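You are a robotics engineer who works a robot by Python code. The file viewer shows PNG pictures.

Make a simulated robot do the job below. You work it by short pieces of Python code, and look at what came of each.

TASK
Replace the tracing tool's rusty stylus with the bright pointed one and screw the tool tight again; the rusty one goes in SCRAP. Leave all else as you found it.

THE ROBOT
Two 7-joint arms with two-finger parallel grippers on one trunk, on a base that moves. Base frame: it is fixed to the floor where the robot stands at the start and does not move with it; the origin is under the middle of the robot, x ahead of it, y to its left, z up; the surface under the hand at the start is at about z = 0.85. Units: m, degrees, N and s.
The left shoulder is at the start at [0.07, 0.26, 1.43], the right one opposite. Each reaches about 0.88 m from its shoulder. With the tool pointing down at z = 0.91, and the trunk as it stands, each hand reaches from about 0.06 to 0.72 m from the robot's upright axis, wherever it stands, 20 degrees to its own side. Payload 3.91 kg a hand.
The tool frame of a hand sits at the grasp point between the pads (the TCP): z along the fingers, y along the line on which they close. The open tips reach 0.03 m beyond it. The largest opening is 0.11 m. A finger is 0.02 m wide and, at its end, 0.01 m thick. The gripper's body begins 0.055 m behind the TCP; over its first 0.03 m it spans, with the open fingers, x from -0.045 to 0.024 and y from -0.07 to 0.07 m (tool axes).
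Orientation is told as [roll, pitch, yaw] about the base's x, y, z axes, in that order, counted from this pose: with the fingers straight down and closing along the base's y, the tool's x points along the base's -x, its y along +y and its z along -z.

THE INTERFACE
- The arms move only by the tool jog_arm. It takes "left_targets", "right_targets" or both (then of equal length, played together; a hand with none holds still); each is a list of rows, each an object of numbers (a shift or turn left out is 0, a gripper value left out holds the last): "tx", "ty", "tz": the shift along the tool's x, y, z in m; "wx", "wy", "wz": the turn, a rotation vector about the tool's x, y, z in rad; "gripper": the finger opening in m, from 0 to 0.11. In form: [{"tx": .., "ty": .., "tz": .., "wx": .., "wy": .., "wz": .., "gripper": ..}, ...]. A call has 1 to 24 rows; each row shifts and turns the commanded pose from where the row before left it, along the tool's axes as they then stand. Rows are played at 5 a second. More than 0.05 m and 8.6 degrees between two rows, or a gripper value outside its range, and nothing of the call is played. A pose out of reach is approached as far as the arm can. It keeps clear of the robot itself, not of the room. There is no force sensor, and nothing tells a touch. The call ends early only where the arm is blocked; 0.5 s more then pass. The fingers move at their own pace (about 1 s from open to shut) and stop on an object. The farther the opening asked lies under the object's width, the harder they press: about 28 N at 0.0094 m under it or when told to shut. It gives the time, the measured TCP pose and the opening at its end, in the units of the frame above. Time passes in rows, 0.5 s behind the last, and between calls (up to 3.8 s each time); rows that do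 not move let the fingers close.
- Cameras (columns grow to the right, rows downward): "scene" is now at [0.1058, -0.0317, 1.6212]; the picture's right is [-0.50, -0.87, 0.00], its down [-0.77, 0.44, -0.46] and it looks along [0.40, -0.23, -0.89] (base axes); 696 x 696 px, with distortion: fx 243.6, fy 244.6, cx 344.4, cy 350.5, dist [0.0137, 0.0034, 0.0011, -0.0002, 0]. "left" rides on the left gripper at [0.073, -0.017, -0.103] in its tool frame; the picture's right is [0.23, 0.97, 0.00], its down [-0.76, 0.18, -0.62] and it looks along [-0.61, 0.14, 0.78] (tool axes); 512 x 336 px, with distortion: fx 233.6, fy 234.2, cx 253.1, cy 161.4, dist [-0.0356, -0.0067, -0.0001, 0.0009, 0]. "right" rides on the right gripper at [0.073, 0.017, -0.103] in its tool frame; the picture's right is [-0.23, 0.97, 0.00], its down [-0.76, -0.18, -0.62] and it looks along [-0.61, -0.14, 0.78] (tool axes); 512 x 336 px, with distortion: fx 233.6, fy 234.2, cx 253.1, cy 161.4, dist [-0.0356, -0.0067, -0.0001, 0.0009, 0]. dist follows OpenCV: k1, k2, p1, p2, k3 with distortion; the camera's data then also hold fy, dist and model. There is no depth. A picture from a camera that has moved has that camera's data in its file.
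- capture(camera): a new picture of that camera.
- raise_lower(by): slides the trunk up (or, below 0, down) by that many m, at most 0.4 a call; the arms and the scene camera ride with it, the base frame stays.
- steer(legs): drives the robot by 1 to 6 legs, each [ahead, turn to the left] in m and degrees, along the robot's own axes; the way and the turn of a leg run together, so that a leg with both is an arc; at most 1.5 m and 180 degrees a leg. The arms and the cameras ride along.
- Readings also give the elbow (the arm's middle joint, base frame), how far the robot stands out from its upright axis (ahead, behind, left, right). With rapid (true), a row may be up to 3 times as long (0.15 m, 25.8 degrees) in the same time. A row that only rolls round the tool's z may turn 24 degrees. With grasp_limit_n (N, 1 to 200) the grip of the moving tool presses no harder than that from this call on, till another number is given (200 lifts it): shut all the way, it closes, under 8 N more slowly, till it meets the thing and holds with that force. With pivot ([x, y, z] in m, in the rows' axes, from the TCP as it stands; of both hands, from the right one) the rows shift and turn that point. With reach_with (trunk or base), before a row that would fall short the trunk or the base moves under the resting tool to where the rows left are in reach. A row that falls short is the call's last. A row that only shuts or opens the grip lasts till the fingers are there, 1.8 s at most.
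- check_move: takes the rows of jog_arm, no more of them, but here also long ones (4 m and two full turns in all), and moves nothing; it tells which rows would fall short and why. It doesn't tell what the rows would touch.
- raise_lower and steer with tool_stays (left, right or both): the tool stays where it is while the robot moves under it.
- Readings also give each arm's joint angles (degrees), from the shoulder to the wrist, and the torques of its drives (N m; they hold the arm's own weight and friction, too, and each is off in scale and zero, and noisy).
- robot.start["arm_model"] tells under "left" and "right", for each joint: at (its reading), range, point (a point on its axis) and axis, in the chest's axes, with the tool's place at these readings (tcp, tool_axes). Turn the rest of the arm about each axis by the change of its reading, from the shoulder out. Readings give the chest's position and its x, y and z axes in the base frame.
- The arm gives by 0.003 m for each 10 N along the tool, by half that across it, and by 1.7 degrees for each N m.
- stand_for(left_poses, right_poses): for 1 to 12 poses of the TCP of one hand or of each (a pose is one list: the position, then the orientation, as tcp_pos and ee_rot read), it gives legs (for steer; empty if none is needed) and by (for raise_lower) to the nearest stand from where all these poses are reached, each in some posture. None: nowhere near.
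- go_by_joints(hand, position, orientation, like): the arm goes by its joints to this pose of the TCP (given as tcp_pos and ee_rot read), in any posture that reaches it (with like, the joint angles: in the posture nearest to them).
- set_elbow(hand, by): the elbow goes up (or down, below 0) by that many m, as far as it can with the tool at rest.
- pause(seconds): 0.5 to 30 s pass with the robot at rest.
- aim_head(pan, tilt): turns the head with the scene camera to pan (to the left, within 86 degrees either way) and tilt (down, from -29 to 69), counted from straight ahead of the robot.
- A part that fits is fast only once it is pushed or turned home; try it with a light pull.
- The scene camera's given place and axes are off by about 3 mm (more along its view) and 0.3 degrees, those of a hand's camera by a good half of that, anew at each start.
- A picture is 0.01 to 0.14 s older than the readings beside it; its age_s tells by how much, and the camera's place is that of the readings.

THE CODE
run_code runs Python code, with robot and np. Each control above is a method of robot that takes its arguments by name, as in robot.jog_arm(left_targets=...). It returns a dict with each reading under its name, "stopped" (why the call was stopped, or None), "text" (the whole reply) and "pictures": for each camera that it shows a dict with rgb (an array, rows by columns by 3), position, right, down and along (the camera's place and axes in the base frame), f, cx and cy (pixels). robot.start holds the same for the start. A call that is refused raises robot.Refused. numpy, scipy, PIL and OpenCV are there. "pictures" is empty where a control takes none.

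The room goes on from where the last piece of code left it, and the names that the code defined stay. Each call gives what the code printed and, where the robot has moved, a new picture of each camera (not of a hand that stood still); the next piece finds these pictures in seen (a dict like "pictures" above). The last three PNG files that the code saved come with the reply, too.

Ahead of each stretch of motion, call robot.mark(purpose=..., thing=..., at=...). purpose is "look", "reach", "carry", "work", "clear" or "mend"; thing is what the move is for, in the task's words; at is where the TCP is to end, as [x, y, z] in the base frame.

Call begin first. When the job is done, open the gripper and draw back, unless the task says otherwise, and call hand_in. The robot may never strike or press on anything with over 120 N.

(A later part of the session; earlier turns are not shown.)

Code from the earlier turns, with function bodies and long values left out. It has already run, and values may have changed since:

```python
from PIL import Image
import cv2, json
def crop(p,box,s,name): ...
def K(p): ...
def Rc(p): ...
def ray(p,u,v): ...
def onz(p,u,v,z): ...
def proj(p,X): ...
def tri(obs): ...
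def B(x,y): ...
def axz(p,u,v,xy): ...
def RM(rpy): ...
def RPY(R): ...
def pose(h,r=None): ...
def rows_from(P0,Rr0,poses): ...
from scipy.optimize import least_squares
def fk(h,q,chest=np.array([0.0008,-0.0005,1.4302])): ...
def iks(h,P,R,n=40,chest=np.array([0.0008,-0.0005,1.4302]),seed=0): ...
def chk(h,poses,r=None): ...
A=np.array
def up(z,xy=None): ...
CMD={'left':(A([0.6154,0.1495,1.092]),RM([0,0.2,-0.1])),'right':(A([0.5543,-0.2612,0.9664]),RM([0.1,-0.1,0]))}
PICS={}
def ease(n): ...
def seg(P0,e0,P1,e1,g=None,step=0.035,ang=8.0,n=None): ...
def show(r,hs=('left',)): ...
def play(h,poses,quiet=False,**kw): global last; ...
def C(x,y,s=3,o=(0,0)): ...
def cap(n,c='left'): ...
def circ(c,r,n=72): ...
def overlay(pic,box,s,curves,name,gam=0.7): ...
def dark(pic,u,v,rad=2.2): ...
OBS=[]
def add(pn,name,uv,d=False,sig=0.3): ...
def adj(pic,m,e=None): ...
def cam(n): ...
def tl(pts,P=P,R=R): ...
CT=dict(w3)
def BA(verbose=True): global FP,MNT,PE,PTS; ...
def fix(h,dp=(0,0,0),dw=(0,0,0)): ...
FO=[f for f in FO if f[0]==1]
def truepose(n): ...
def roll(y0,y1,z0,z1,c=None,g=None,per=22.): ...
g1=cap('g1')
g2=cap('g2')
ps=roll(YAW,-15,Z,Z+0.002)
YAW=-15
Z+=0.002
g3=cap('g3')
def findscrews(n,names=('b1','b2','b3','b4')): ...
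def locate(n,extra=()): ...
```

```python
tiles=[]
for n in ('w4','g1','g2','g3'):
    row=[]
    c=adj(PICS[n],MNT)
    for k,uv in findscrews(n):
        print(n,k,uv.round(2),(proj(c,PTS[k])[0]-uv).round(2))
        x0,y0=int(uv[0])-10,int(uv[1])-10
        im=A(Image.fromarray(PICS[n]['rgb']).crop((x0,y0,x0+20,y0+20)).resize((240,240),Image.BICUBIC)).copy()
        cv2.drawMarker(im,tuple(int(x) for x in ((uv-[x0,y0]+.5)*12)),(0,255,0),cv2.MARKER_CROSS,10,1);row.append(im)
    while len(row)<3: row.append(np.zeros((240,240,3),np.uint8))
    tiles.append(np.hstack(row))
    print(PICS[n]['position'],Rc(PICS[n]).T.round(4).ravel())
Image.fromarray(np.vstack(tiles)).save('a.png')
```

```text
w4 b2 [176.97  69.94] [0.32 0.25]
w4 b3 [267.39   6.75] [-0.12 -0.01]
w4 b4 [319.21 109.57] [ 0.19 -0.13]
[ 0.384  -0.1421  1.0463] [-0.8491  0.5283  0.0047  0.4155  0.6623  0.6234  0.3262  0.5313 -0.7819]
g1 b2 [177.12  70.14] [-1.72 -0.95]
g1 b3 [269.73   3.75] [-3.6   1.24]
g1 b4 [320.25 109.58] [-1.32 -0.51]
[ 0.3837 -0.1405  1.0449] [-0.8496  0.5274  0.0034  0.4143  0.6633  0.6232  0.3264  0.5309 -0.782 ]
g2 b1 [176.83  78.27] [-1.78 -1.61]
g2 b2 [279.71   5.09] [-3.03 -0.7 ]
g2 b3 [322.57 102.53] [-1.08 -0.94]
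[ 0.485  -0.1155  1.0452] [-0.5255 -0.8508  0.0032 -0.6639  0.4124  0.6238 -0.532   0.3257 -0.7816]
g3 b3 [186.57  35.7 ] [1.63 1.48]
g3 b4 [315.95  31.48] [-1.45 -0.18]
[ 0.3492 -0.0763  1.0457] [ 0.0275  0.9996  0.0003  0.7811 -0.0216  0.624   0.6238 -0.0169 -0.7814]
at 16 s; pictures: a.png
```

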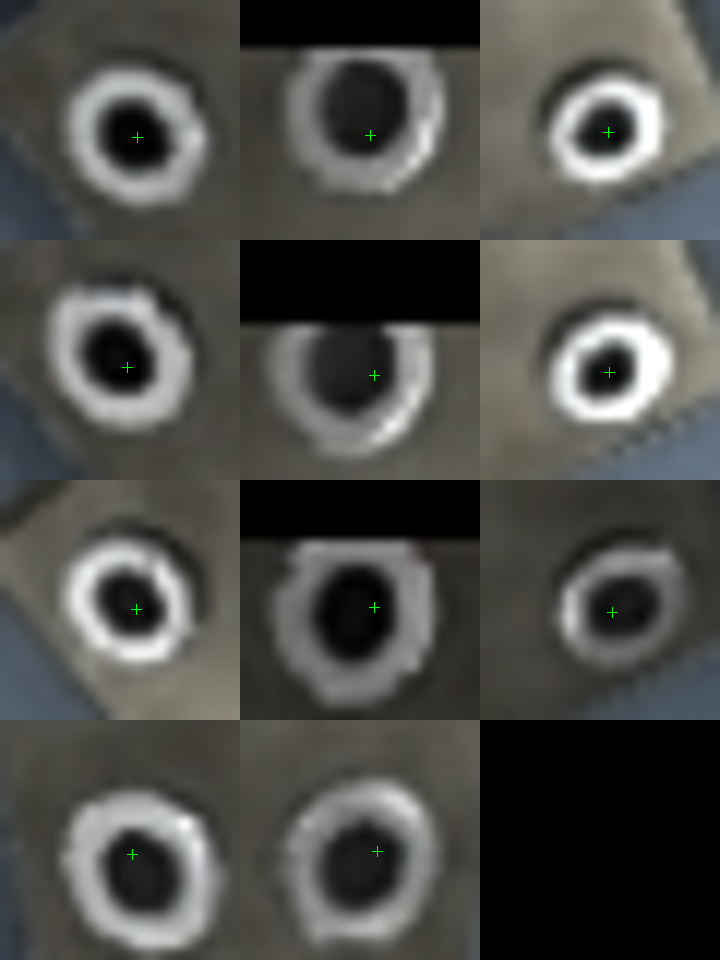

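```python
from scipy import ndimage as ndi
def dark(pic,u,v,rad=3.0):
    g=pic['rgb'].astype(float).mean(2)
    s=8;h=9;x0,y0=int(round(u))-h,int(round(v))-h
    gp=np.pad(g,12,mode='edge')[y0+12:y0+12+2*h+1,x0+12:x0+12+2*h+1]
    G=cv2.resize(gp,None,fx=s,fy=s,interpolation=cv2.INTER_CUBIC)
    yy,xx=np.mgrid[:G.shape[0],:G.shape[1]];xx=x0+(xx+.5)/s-.5;yy=y0+(yy+.5)/s-.5
    m=(xx-u)**2+(yy-v)**2<1.6**2
    i=np.argmin(np.where(m,G,1e9));i=np.unravel_index(i,G.shape);lo=G[i]
    # highest level at which the blob stays closed
    top=lo
    for t in np.arange(lo+4,255,3):
        L,_=ndi.label(G<t);b=L==L[i]
        if b.sum()>np.pi*(4.6*s)**2 or b[0].any() or b[-1].any() or b[:,0].any() or b[:,-1].any(): break
        top=t
    L,_=ndi.label(G<lo+(top-lo)*0.55+1e-6);b=L==L[i]
    return xx[b].mean(),yy[b].mean()
for i,o in enumerate(OBS):
    if o[1][0]=='b' and o[1][1].isdigit() or o[1] in('hole','rs1','rs2'):
        uv=A(dark(PICS[o[0]],*o[2]));print(o[0],o[1],(uv-o[2]).round(1),end='; ');OBS[i]=(o[0],o[1],uv,0.2 if uv[1]>4 else 0.5)
for n in ('g1','g2','g3'):
    for k,uv in findscrews(n): add(n,k,uv,False,0.2 if uv[1]>4 else 0.5)
add('g1','brass',C(365,551,5,(180,40)),sig=.4);add('g2','brass',C(1116-750,548,5,(180,40)),sig=.4);add('g3','brass',C(1114-750,546,5,(180,40)),sig=.4)
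add('g3','rs1',(418,172.5),True)
FO+=[(1,-1,0.0418,C(208,295,5,(180,40))),(1,1,0.0418,C(550,374,5,(180,40)))]
import inspect
BA()
for n in ('w4','g1','g2','g3'): P,R=truepose(n);print(n,P,RPY(R))
```

```text
w1 b1 [0. 0.]; w1 b3 [0.1 0. ]; w1 b4 [0. 0.]; w1 hole [0.5 0.5]; w1 rs1 [0. 0.]; w1 rs2 [-0. -0.]; w2 b1 [ 0.2 -0. ]; w2 b2 [0.1 0. ]; w2 b3 [0.  0.1]; w2 b4 [ 0.1 -0.1]; w3 b2 [0.3 1.1]; w3 b3 [ 0.2 -1. ]; w3 b4 [-0.1 -0.2]; w3 hole [-2.1  0.4]; w3 rs2 [0.1 0. ]; w4 b2 [-0.2 -0. ]; w4 b4 [-0.2 -0.2]; w4 b3 [-0.5 -2.4]; cost 33.45632764265019 mount [ 0.9  1.1 -2.8 -4.4  1.9 -0.1] +- [0.3 0.7 0.9 2.  1.8 1.8] finger [0.6863 0.8324 0.2621]
g1 [ 0.7 -0.3 -0.2 -0.  -0.4  1.6]
g2 [ 0.6  0.2 -0.2 -0.1 -1.  -0.2]
g3 [-0.5  0.  -0.2  0.5  0.4 -0.3]
w1 [ 0.1 -0.3  0.  -1.7 -0.3  0.6]
w2 [ 0.2 -0.  -0.1 -0.3 -0.  -0.3]
w3 [-0.8 -0.1  0.7  0.4  1.2 -0.9]
w4 [-0.3  0.5  0.2  0.1  0.1  0.5]
b1 [ 0.4631 -0.0311  0.8612] [0.3 0.3 1.3]
b2 [ 0.4635 -0.1234  0.8617] [0.3 0.3 1.3]
b3 [ 0.3815 -0.1237  0.8616] [0.3 0.3 1.3]
b4 [ 0.3811 -0.0315  0.8611] [0.3 0.3 1.3]
ball [0.5376 0.0233 0.9308] [0.5 0.5 1.3]
brass [ 0.4223 -0.0776  0.9448] [0.3 0.2 1.1]
hole [ 0.5375 -0.032   0.8581] [0.5 0.4 1.4]
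rs1 [0.5232 0.1026 0.8596] [0.6 0.6 1.5]
rs2 [ 0.5515 -0.0562  0.8598] [0.5 0.4 1.4]
rtip [ 0.4224 -0.0777  0.9947] [0.3 0.3 1.2]
[('w3', 'b2', array([-0.6, -3.6])), ('g1', 'b3', array([-4.3, -0. ]))] [-1.1 -0.8  0.3  0.8  0.6  0.5  0.7  0.3 -0.1 -0.   0.9  1.  -1.3 -1.3]
w4 [ 0.4223 -0.0775  0.9436] [ 0.2468  0.1109 45.0893]
g1 [ 0.423  -0.0768  0.9418] [ 0.1442  0.0953 45.2062]
g2 [ 0.4215 -0.0767  0.9421] [  0.1203   0.1105 135.2278]
g3 [ 0.4235 -0.0777  0.9427] [  0.0217   0.0408 -14.6415]
at 16 s; pictures: none, as the robot has not moved
```

```python
T=A([0.4223,-0.0775,0])
robot.mark(purpose='work',thing="tracing tool's nut (unscrew)",at=list(up(0.944)))
ps=[(up(Z-0.001),RM([0,0,YAW]),0.054)]+roll(YAW,-320,Z-0.001,0.941)+[(up(0.941),RM([0,0,-320]),0.0)]
print(len(ps));r=play('left',ps);YAW=-320;Z=0.941
g4=cap('g4')
if not r['stopped']:
    r=play('left',roll(YAW,-10,Z,Z+0.003));YAW=-10;Z+=0.003
g5=cap('g5')
for n in ('g4','g5'): locate(n)
Image.fromarray(np.hstack([overlay(g,(180,40,330,190),5,[],None,0.55) for g in (g4,g5)])).save('a.png')
```

```text
17
t 20.9 stopped None
left [0.4225, -0.0784, 0.9411] [-0.1, 0.0, 40.0] w 0.0427 
  q [73.9, -16.2, -118.1, 70.1, -63.0, -7.0, -141.4] 
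  tq [21.21, -2.17, 3.53, -2.24, -0.13, 0.69, -0.16] elbow [0.4099, 0.1264, 1.3194]
t 24.6 stopped None
left [0.4226, -0.0772, 0.943] [-0.2, -0.1, -9.9] w 0.0418 
  q [62.6, -12.3, -96.3, 65.0, -78.0, -24.1, 156.3] 
  tq [23.03, -5.34, 3.51, 0.5, -0.5, 0.62, -0.16] elbow [0.3928, 0.1496, 1.2573]
g4 ['b2', 'b3', 'b4'] [ 0.4234 -0.0775  0.9409] [ 0.09 -0.05 40.52] cost 31.8
g5 ['b3', 'b4'] [ 0.4234 -0.0775  0.9427] [-0.14  0.03 -9.89] cost 3.1
at 25 s; pictures: scene, left, a.png
```

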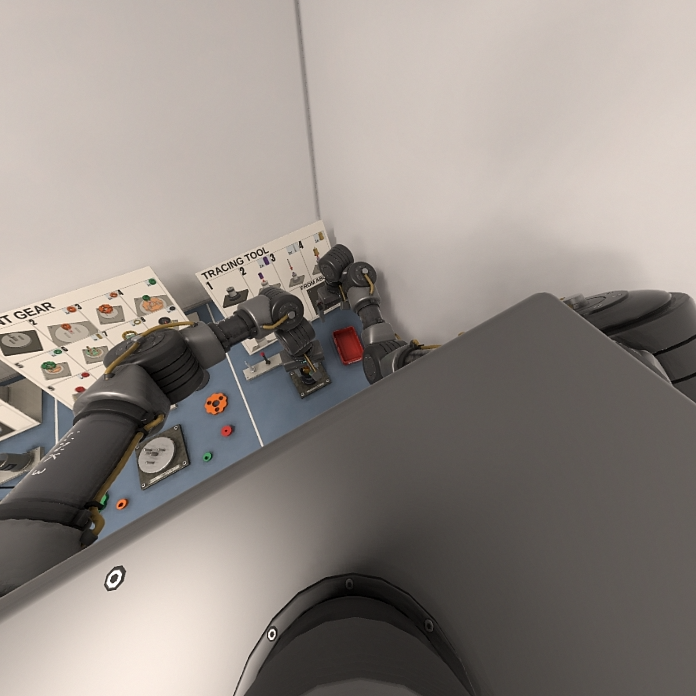

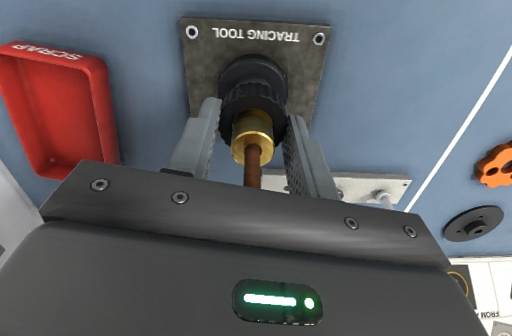

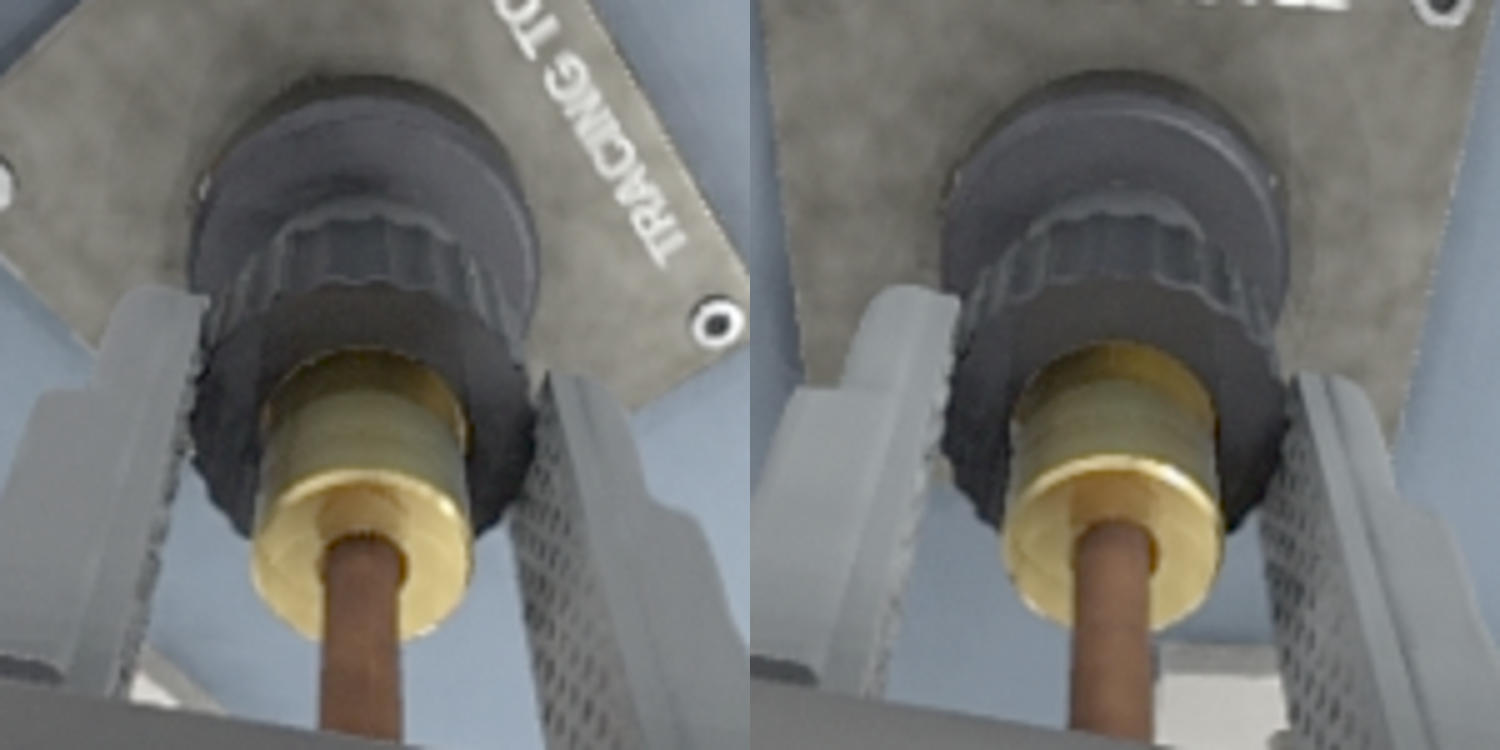

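```python
robot.mark(purpose='work',thing="tracing tool's nut (light pull to lift it off)",at=list(up(0.948)))
r=play('left',[(up(Z+0.002),RM([0,0,YAW]),None),(up(Z+0.004),RM([0,0,YAW]),None)]);Z+=0.004
g6=cap('g6');locate('g6')
Image.fromarray(np.hstack([overlay(g,(180,40,330,190),5,[],None,0.55) for g in (g5,g6)])).save('a.png')
```

```text
t 25.3 stopped None
left [0.4226, -0.0773, 0.943] [-0.1, -0.1, -9.8] w 0.0418 
  q [62.6, -12.2, -96.2, 65.4, -78.1, -24.2, 156.6] 
  tq [26.71, -7.24, 5.77, 1.21, -0.61, 0.51, -0.13] elbow [0.3893, 0.1521, 1.2606]
g6 ['b3', 'b4'] [ 0.4234 -0.0775  0.9428] [-0.12  0.06 -9.83] cost 3.4
at 25 s; pictures: scene, a.png
```

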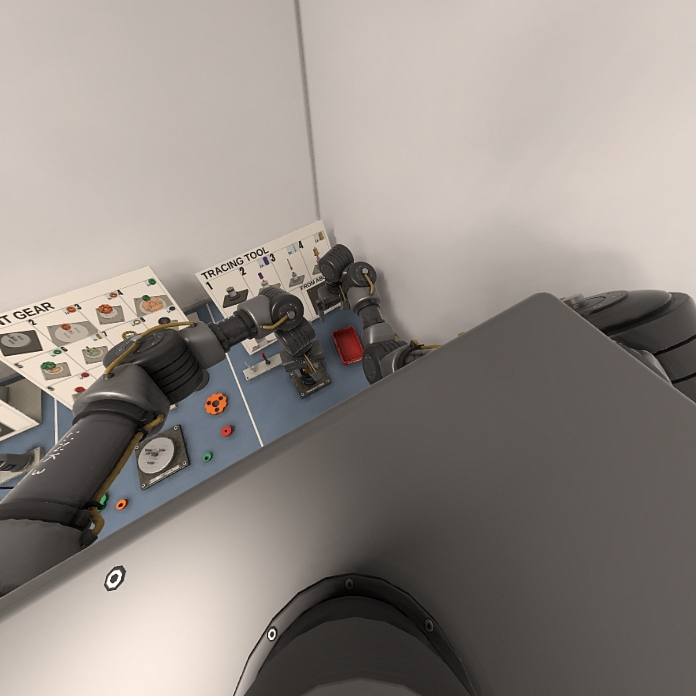

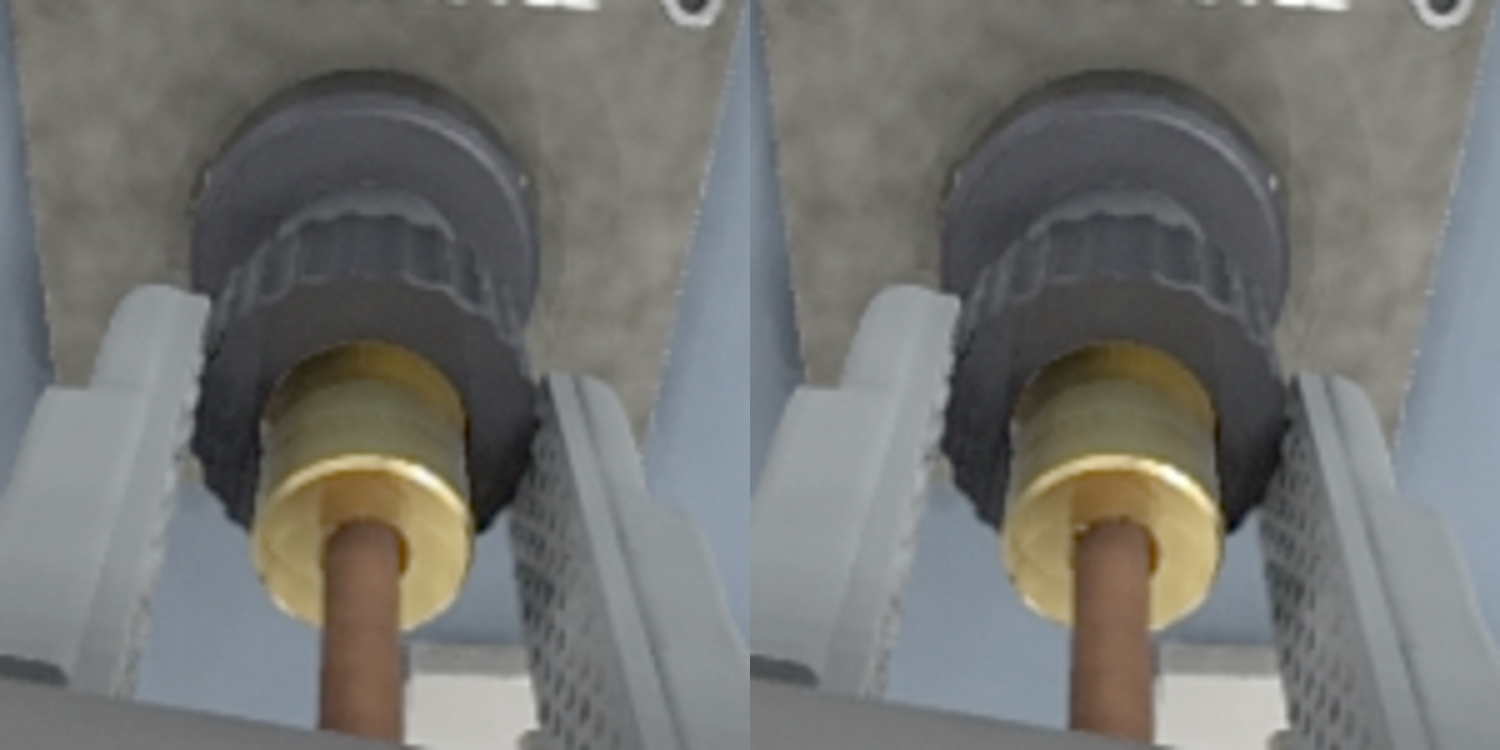

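```python
robot.mark(purpose='work',thing="tracing tool's nut (unscrew)",at=list(up(0.945)))
ps=[(up(0.943),RM([0,0,YAW]),None),(up(0.943),RM([0,0,YAW]),0.054)]+roll(YAW,-320,0.943,0.941)+[(up(0.941),RM([0,0,-320]),0.0)]
r=play('left',ps);YAW=-320;Z=0.941
g7=cap('g7')
if not r['stopped']:
    r=play('left',roll(YAW,-10,Z,Z+0.0045));YAW=-10;Z+=0.0045
g8=cap('g8')
for n in ('g7','g8'): locate(n)
Image.fromarray(np.hstack([overlay(g,(180,40,330,190),5,[],None,0.55) for g in (g7,g8)])).save('a.png')
```

```text
t 30.5 stopped None
left [0.4213, -0.0781, 0.9416] [0.0, 0.1, 39.8] w 0.0431 
  q [74.5, -16.4, -119.5, 70.4, -61.6, -6.0, -141.0] 
  tq [20.27, -3.05, 3.18, -1.28, -0.28, 0.84, -0.02] elbow [0.4093, 0.1267, 1.3206]
t 34.1 stopped None
left [0.4228, -0.0772, 0.9434] [0.1, 0.1, -10.0] w 0.0431 
  q [64.0, -12.6, -98.8, 65.9, -76.8, -21.9, 158.0] 
  tq [24.65, -6.95, 4.53, 0.43, -0.34, 0.55, -0.18] elbow [0.3934, 0.1478, 1.2668]
g7 ['b2', 'b4'] [ 0.4227 -0.077   0.9415] [-0.07  0.18 39.97] cost 1.7
g8 ['b3', 'b4'] [ 0.4231 -0.0777  0.9426] [ 0.1   0.25 -9.89] cost 1.0
at 34 s; pictures: scene, a.png
```

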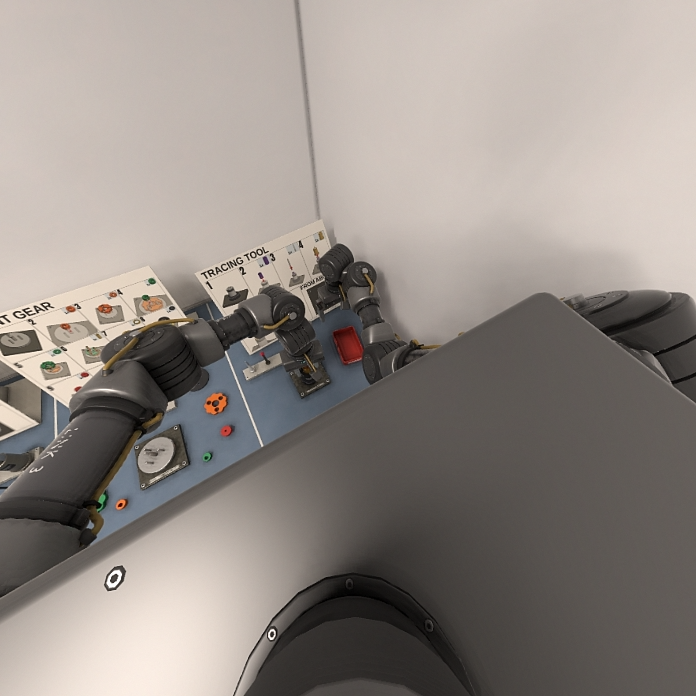

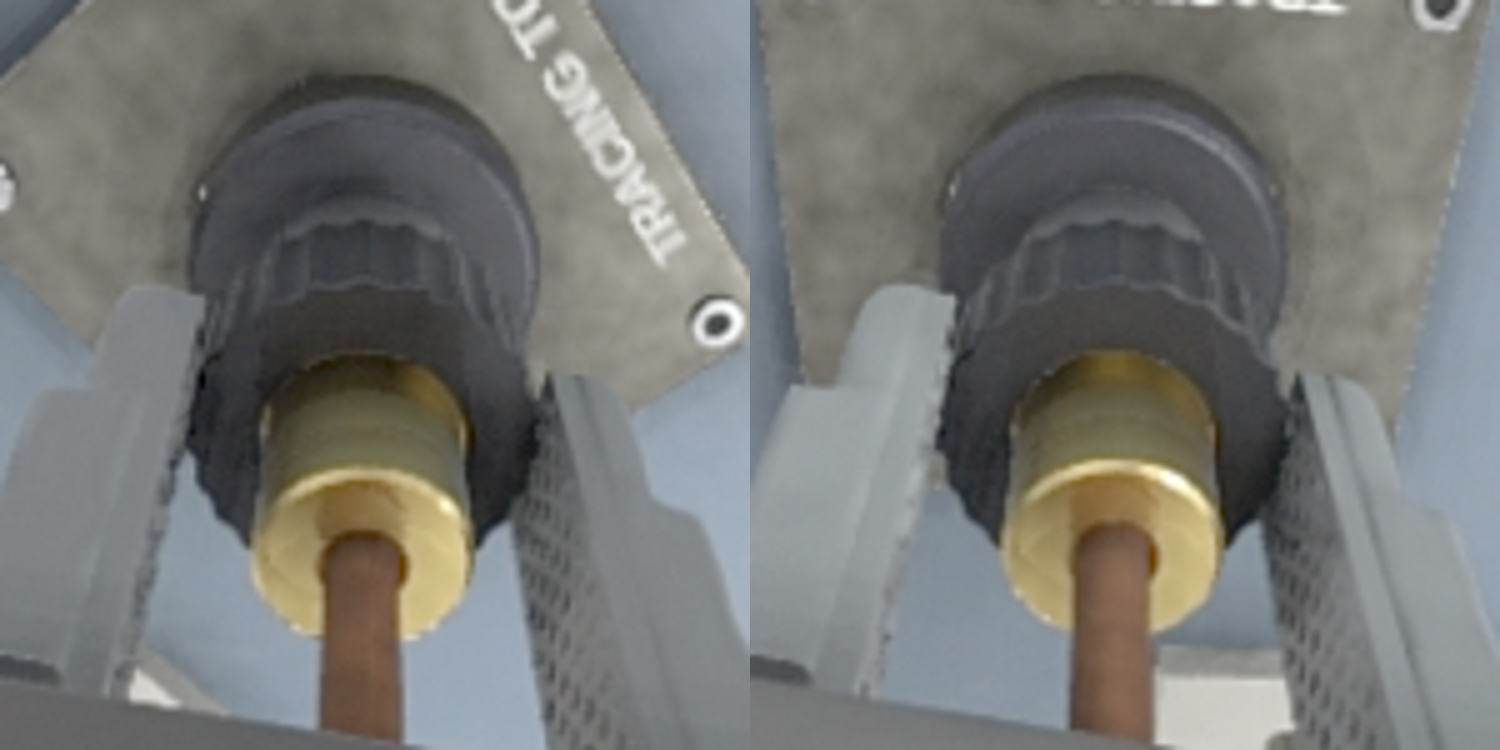

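```python
TOT=920
def stroke(k):
    global YAW,Z,TOT
    ps=[(up(0.943),RM([0,0,YAW]),None),(up(0.943),RM([0,0,YAW]),0.054)]+roll(YAW,-320,0.943,0.941)+[(up(0.941),RM([0,0,-320]),0.0)]
    r=play('left',ps,quiet=True);YAW=-320;Z=0.941
    if r['stopped']: return True
    cap('s%da'%k)
    r=play('left',roll(YAW,-10,Z,Z+0.005));YAW=-10;Z+=0.005;TOT+=310
    cap('s%db'%k);locate('s%da'%k);P,R=locate('s%db'%k)
    Image.fromarray(np.hstack([overlay(PICS['s%d%s'%(k,g)],(180,40,330,190),5,[],None,0.55) for g in 'ab'])).save('a.png')
    return r['stopped'] or (P[2]+r['left_tcp_pos'][2])/2>0.9442
for k in (4,5):
    if stroke(k): break
print(k,TOT)
```

```text
t 42.9 stopped None
left [0.4218, -0.0765, 0.9459] [0.2, 0.0, -10.0] w 0.043 
  q [64.1, -12.5, -98.5, 66.1, -77.2, -22.0, 158.1] 
  tq [20.84, -5.89, 2.92, 0.07, 0.06, 0.48, -0.17] elbow [0.3928, 0.149, 1.2671]
s4a ['b2', 'b3', 'b4'] [ 0.4232 -0.0776  0.9414] [ 0.02 -0.06 40.19] cost 20.1
s4b ['b3', 'b4'] [ 0.4224 -0.0766  0.9469] [ 0.13  0.02 -9.87] cost 1.3
4 1230
at 43 s; pictures: scene, left, a.png
```

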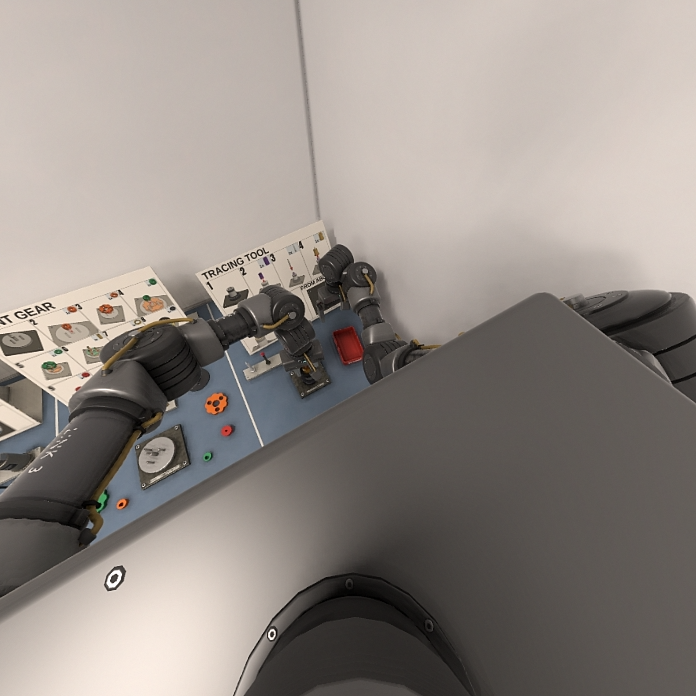

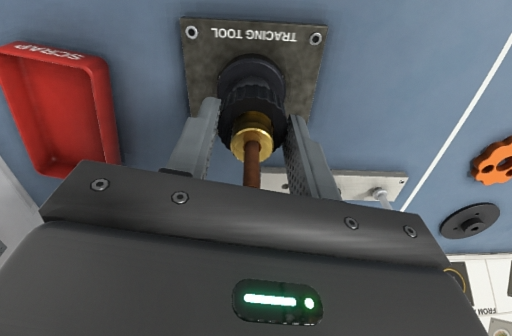

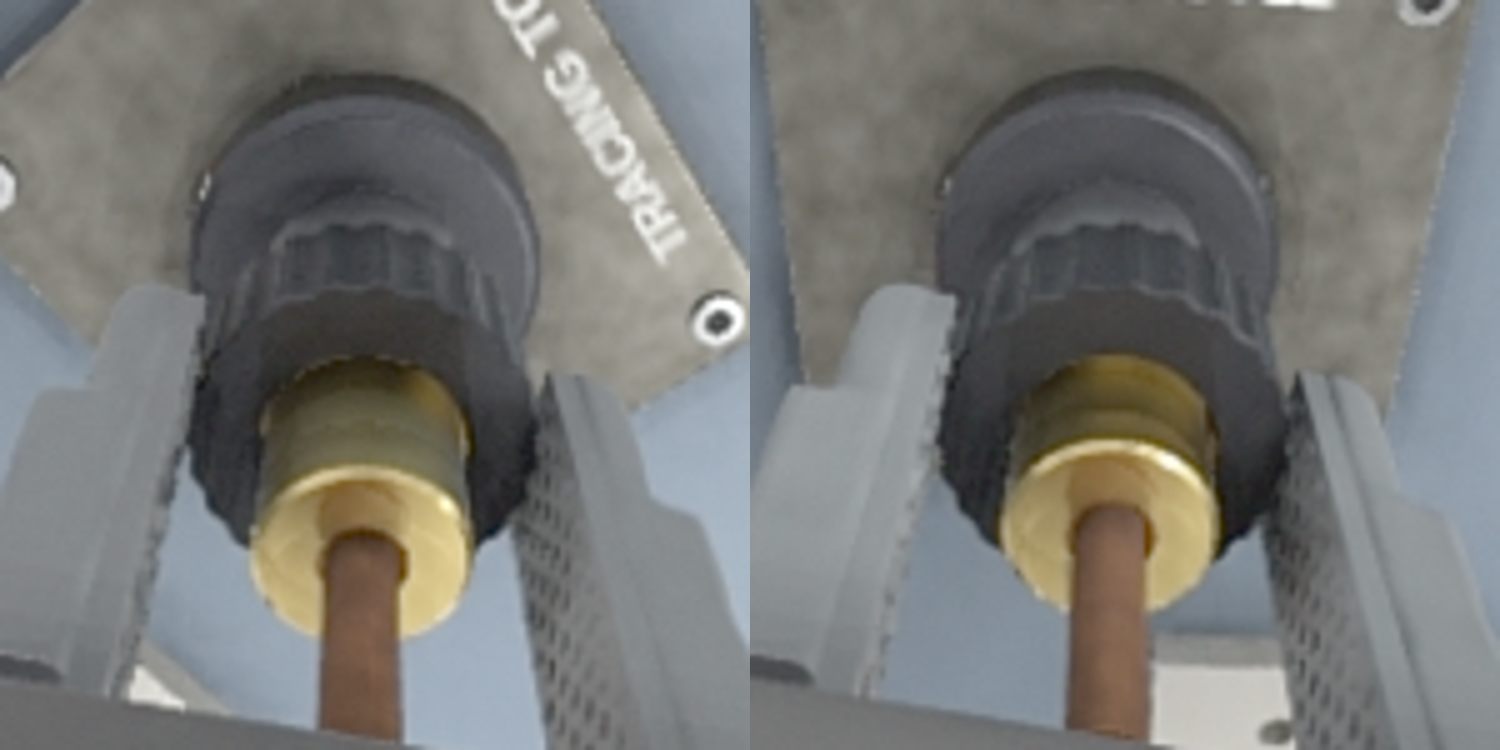

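```python
def linepts(n,z=0.852,xs=np.arange(0.35,0.6,0.01),y=0.13):
    c=cam(n);g=PICS[n]['rgb'].astype(np.float32).min(2);out=[]
    for x in xs:
        ys=np.linspace(y-0.02,y+0.02,161);uv=proj(c,np.c_[ys*0+x,ys,ys*0+z])
        if uv[:,0].min()<2 or uv[:,0].max()>509 or uv[:,1].min()<2 or uv[:,1].max()>175: continue
        s=cv2.remap(g,uv[None,:,0].astype(np.float32),uv[None,:,1].astype(np.float32),cv2.INTER_LINEAR)[0]
        th=(np.median(s)+s.max())/2;L,k=ndi.label(s>th)
        if k==1 and s.max()-np.median(s)>60: out.append((x,ys[L==1].mean()))
    return A(out)
for z in (0.848,0.852,0.856):
    print(z)
    for n in ('w1','w2','g3','g5','s4b'):
        o=linepts(n,z)
        if len(o)>2: print('  ',n,len(o),o[:,0].min(),o[:,0].max(),np.polyval(np.polyfit(o[:,0]-0.42,o[:,1],1),0).round(4))
print(onz(cam('w2'),*C(225,302),.852),onz(cam('w2'),*C(1155,548),.852))
print([onz(cam('w2'),*C(*q),.8835) for q in [(1232,16),(1285,18),(1402,135),(1148,395),(1022,335),(1008,297)]])
print([onz(cam('s4b'),*q,.8835) for q in [(15,42),(100,55),(107,66),(117,165),(35,172)]])
```

```text
0.848
   w1 7 0.5300000000000001 0.5900000000000002 0.1382
   w2 7 0.35 0.41000000000000003 0.1381
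   g3 11 0.42000000000000004 0.5200000000000001 0.1387
   g5 12 0.4 0.5100000000000001 0.1385
   s4b 14 0.39 0.5200000000000001 0.1388
0.852
   w1 7 0.5300000000000001 0.5900000000000002 0.1378
   w2 7 0.35 0.41000000000000003 0.1354
   g3 11 0.42000000000000004 0.5200000000000001 0.1344
   g5 11 0.41000000000000003 0.5100000000000001 0.1341
   s4b 12 0.4 0.5100000000000001 0.1345
0.856
   w1 7 0.5300000000000001 0.5900000000000002 0.1373
   w2 7 0.35 0.41000000000000003 0.1328
   g3 9 0.43000000000000005 0.5100000000000001 0.13
   g5 10 0.41000000000000003 0.5000000000000001 0.1298
   s4b 12 0.4 0.5100000000000001 0.1302
[0.2978 0.1344 0.852 ] [ 0.2985 -0.3639  0.852 ]
[array([ 0.525 , -0.2059,  0.8835]), array([ 0.5307, -0.2228,  0.8835]), array([ 0.5173, -0.2892,  0.8835]), array([ 0.3964, -0.2679,  0.8835]), array([ 0.404 , -0.1997,  0.8835]), array([ 0.4167, -0.1857,  0.8835])]
[array([ 0.3862, -0.2428,  0.8835]), array([ 0.3942, -0.1837,  0.8835]), array([ 0.4016, -0.1811,  0.8835]), array([ 0.4942, -0.2016,  0.8835]), array([ 0.5082, -0.2903,  0.8835])]
at 43 s; pictures: none, as the robot has not moved
```

```python
NUT=A([0.39,0.075,0])
fix('left',(0,0.0005,0))
robot.mark(purpose='carry',thing="tracing tool's nut",at=list(up(0.888,NUT)))
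zs=[0.950,0.958,0.968,0.982,1.0,1.02,1.04,1.05];ys=[-10,-10,-11,-14,-20,-28,-36,-40]
ps=[(up(z),RM([0,0,y]),None) for z,y in zip(zs,ys)];print(chk('left',ps))
r=play('left',ps);YAW=-40;Z=1.05
n1=cap('n1');locate('n1');overlay(n1,(170,0,340,170),6,[],'a.png',0.7);
```

```text
every row is in reach
t 44.9 stopped None
left [0.4221, -0.0773, 1.0518] [0.0, 0.2, -40.0] w 0.043 
  q [83.6, -12.9, -106.2, 83.9, -74.9, -4.6, 147.0] 
  tq [22.99, 0.81, 4.18, -2.05, -0.13, 0.42, -0.16] elbow [0.4295, 0.1494, 1.3838]
n1 ['b1', 'b3'] [ 0.4213 -0.0769  1.0526] [ -0.06   0.02 -39.99] cost 1.9
at 45 s; pictures: scene, left, a.png
```

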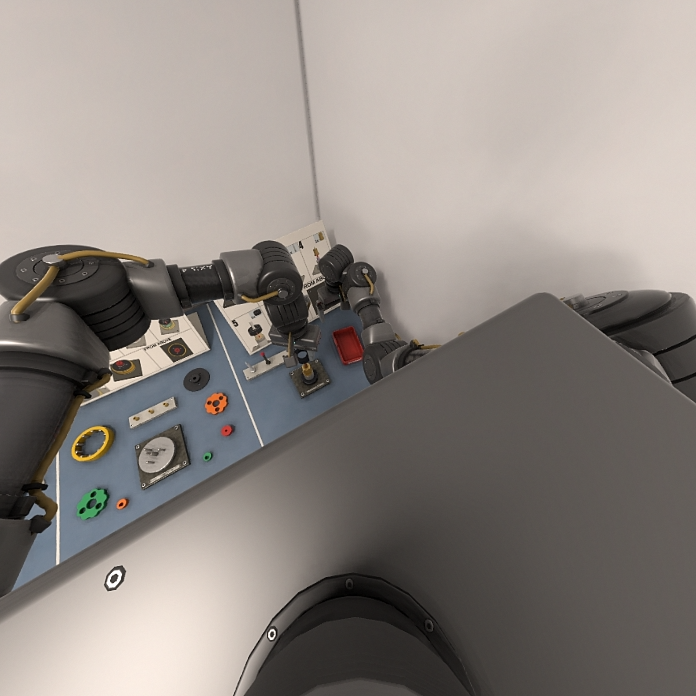

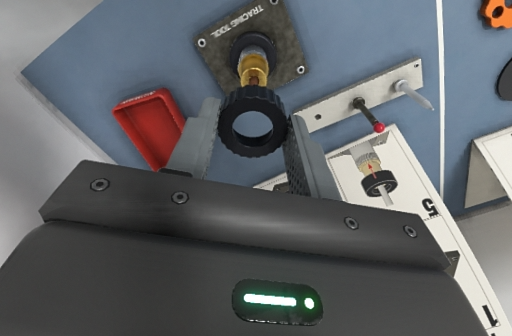

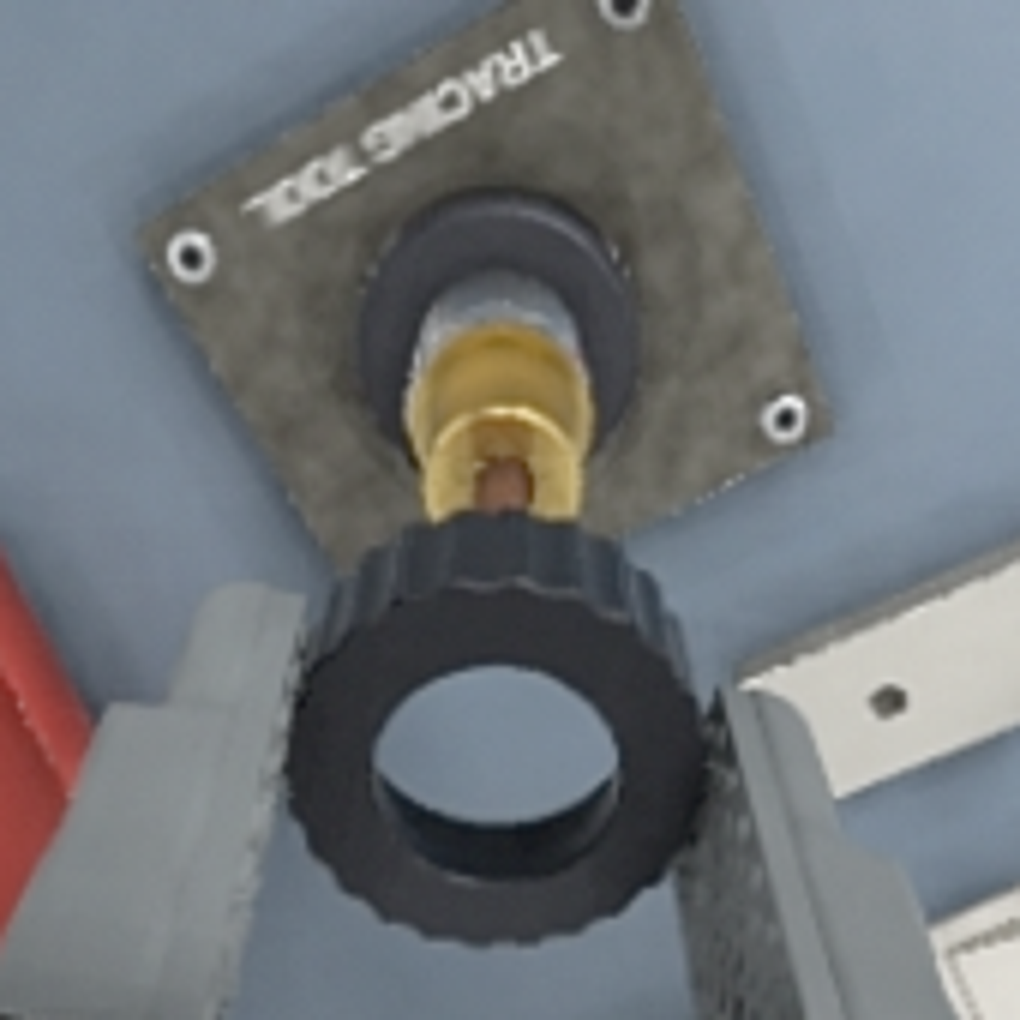

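```python
def ctool(n): 
    c=adj(CT,MNT);c['rgb']=PICS[n]['rgb'];return c
def fitcirc(c,uvs,x0,free,prior=None):
    # x = cx,cy,z,r
    x0=A(x0,float);uvs=A(uvs,float)
    def f(v):
        x=x0.copy();x[free]=v
        P=A([onz(c,u,vv,x[2]) for u,vv in uvs]);return (np.linalg.norm(P[:,:2]-x[:2],axis=1)-x[3])*1000
    r=least_squares(f,x0[free],x_scale=.001);x=x0.copy();x[free]=r.x;return x,r.fun.round(2)
ct=ctool('n1');o=(170,0)
hole=[C(*q,6,o) for q in [(372,770),(400,705),(495,663),(580,697),(621,770),(595,845),(497,881),(410,853)]]
print(fitcirc(ct,hole,[0,0,0.018,0.0128],[1,2,3]))
cv=[circ([0,0,0.0185],0.0128),circ([0,0,0.0185],0.022),circ([0,0,0.0385],0.022)]
overlay(ct,(200,70,310,170),9,cv,'a.png',0.55);
```

```text
(array([0.    , 0.0001, 0.0197, 0.013 ]), array([-0.06, -0.  ,  0.28, -0.31, -0.07,  0.31, -0.2 ,  0.05]))
at 45 s; pictures: a.png
```

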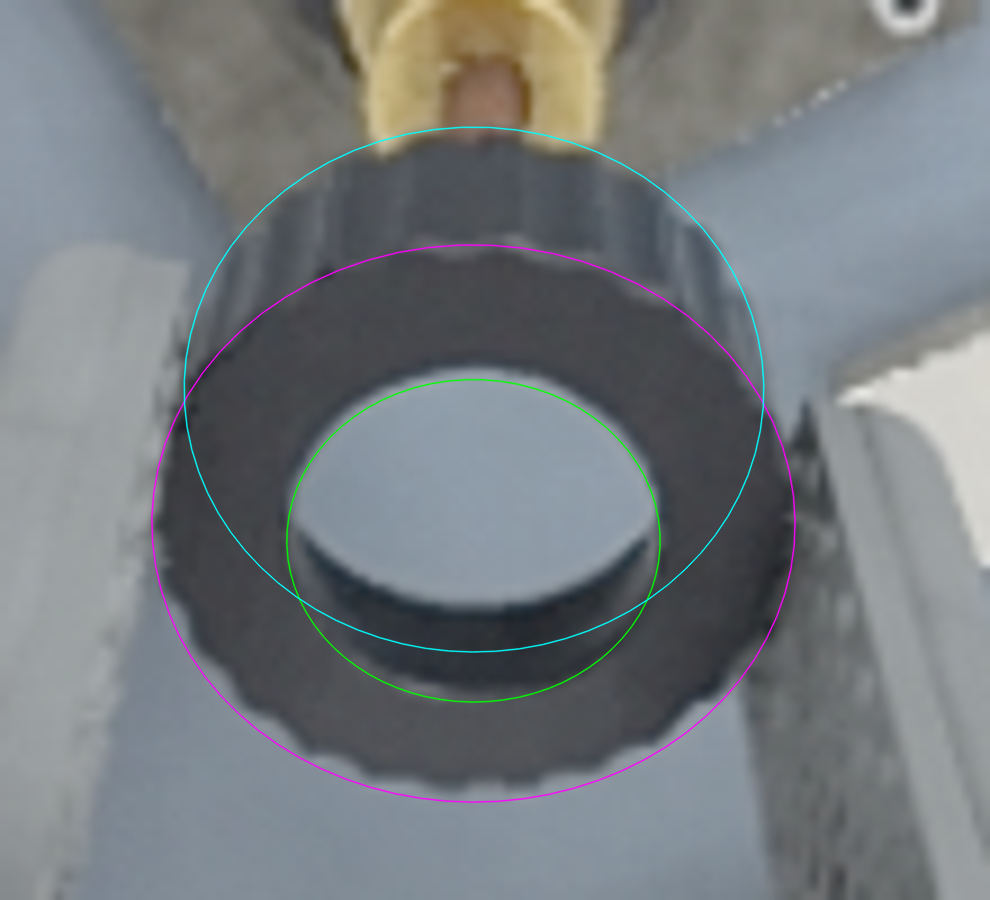

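```python
def path(wps,r=0.04,step=0.035,ang=8.0,g=None,slow=0.008,slow0=None):
    """wps: list of (P,euler); corners rounded; rows spaced by step, easing at both ends"""
    P=[A(w[0],float) for w in wps];E=[A(w[1],float) for w in wps]
    X=[np.r_[p,e] for p,e in zip(P,E)];pts=[X[0]]
    for i in range(1,len(X)-1):
        la=np.linalg.norm(P[i]-P[i-1]);lb=np.linalg.norm(P[i+1]-P[i]);ri=r[i-1] if hasattr(r,'__len__') else r
        a=X[i]+(X[i-1]-X[i])*min(ri/la,0.5 if i>1 else 1);b=X[i]+(X[i+1]-X[i])*min(ri/lb,0.5 if i<len(X)-2 else 1)
        for t in np.linspace(0,1,15): pts.append((1-t)**2*a+2*t*(1-t)*X[i]+t*t*b)
    pts.append(X[-1]);pts=A(pts)
    d=np.maximum(np.linalg.norm(np.diff(pts[:,:3],axis=0),axis=1),np.linalg.norm(np.diff(pts[:,3:],axis=0),axis=1)/ang*step)
    s=np.r_[0,np.cumsum(d)];L=s[-1]
    for n in range(1,200):
        k=np.arange(n);wt=np.minimum(step,np.minimum((slow0 or 0.014)*1.8**k,slow*1.8**(n-1-k)))
        if wt.sum()>=L: break
    ss=np.cumsum(wt)/wt.sum()*L
    out=[]
    for v in ss:
        x=A([np.interp(v,s,pts[:,j]) for j in range(6)]);out.append((x[:3],RM(x[3:]),g))
    return out
ps=path([(CMD['left'][0],[0,0,-40]),(up(1.045,A([0.40,0.02])),[0,0,-35]),(up(0.96,NUT),[0,0,-30]),(up(0.8885,NUT),[0,0,-30])],r=0.05,slow=0.004)
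print(len(ps),chk('left',ps));print(A([q[0] for q in ps]))
r=play('left',ps)
n2=cap('n2');overlay(n2,(170,0,340,170),6,[],'a.png',0.7);
```

```text
12 every row is in reach
[[ 0.4195 -0.0654  1.0494]
 [ 0.4145 -0.0436  1.0483]
 [ 0.4077 -0.0135  1.0456]
 [ 0.4015  0.0149  1.035 ]
 [ 0.3968  0.0382  1.0151]
 [ 0.3936  0.0553  0.9894]
 [ 0.3914  0.0673  0.9609]
 [ 0.3902  0.0738  0.9306]
 [ 0.39    0.075   0.91  ]
 [ 0.39    0.075   0.8984]
 [ 0.39    0.075   0.8921]
 [ 0.39    0.075   0.8885]]
t 47.6 stopped None
left [0.3893, 0.0742, 0.8887] [-0.2, 0.3, -30.1] w 0.043 
  q [68.2, 6.6, -119.4, 91.0, -58.2, -21.9, 143.7] 
  tq [20.72, 0.34, 3.33, 0.47, 0.01, 0.45, -0.2] elbow [0.4142, 0.2762, 1.2746]
at 48 s; pictures: scene, left, a.png
```

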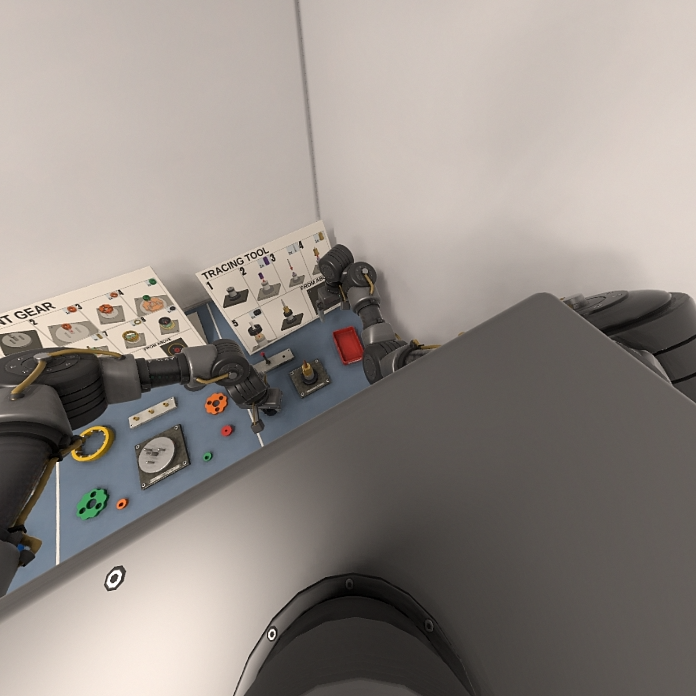

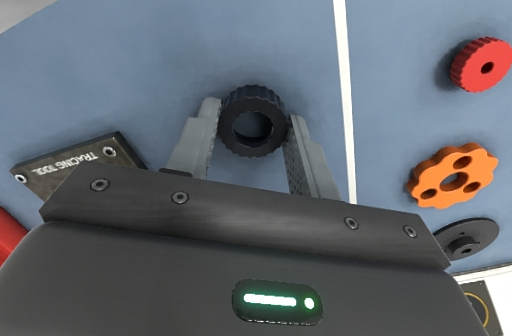

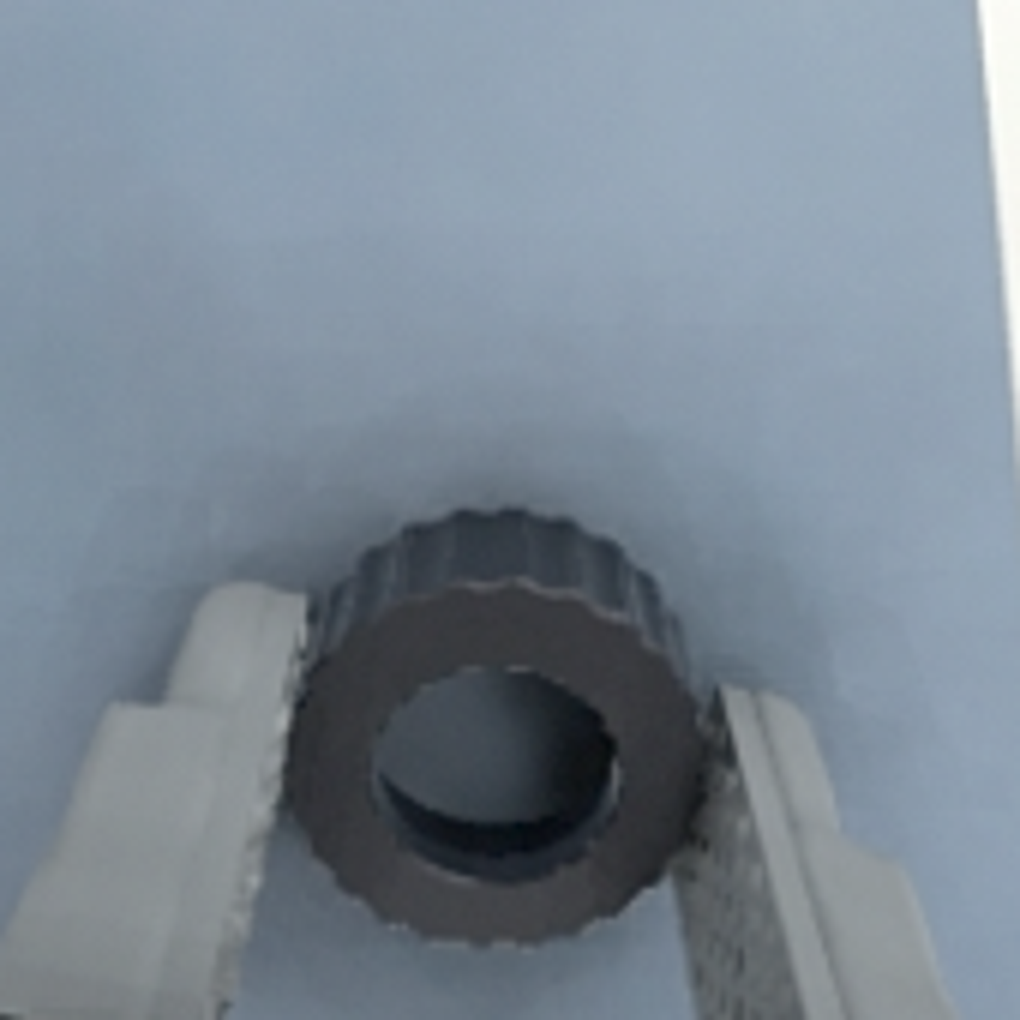

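```python
robot.mark(purpose='clear',thing="tracing tool's nut",at=list(up(0.92,NUT)))
r=play('left',[(CMD['left'][0],CMD['left'][1],0.06)],quiet=True)
n3=cap('n3')
d=(T-NUT)/np.linalg.norm(T-NUT)
ps=path([(CMD['left'][0],[0,0,-30]),(up(0.96,NUT),[0,0,-45]),(up(0.96,T-d*0.05),[0,0,-78]),(up(0.955),[0,0,-78])],r=0.04,slow=0.008)
print(len(ps),chk('left',ps))
robot.mark(purpose='reach',thing="brass sleeve of the tracing tool",at=list(up(0.955)))
r=play('left',ps);YAW=-78;Z=0.955
n4=cap('n4');locate('n4')
Image.fromarray(np.hstack([overlay(g,(180,40,330,190),5,[],None,0.7) for g in (n3,n4)])).save('a.png')
```

```text
10 every row is in reach
t 50.8 stopped None
left [0.4228, -0.0784, 0.9558] [-0.1, 0.1, -77.8] w 0.0602 
  q [75.6, -16.0, -117.7, 72.1, -63.5, -6.0, 102.2] 
  tq [22.26, -2.5, 3.73, -1.42, -0.07, 0.45, -0.08] elbow [0.4113, 0.1283, 1.3273]
n4 ['b1', 'b4'] [ 0.4222 -0.0786  0.9561] [ -0.27   0.17 -77.74] cost 3.2
at 51 s; pictures: scene, left, a.png
```

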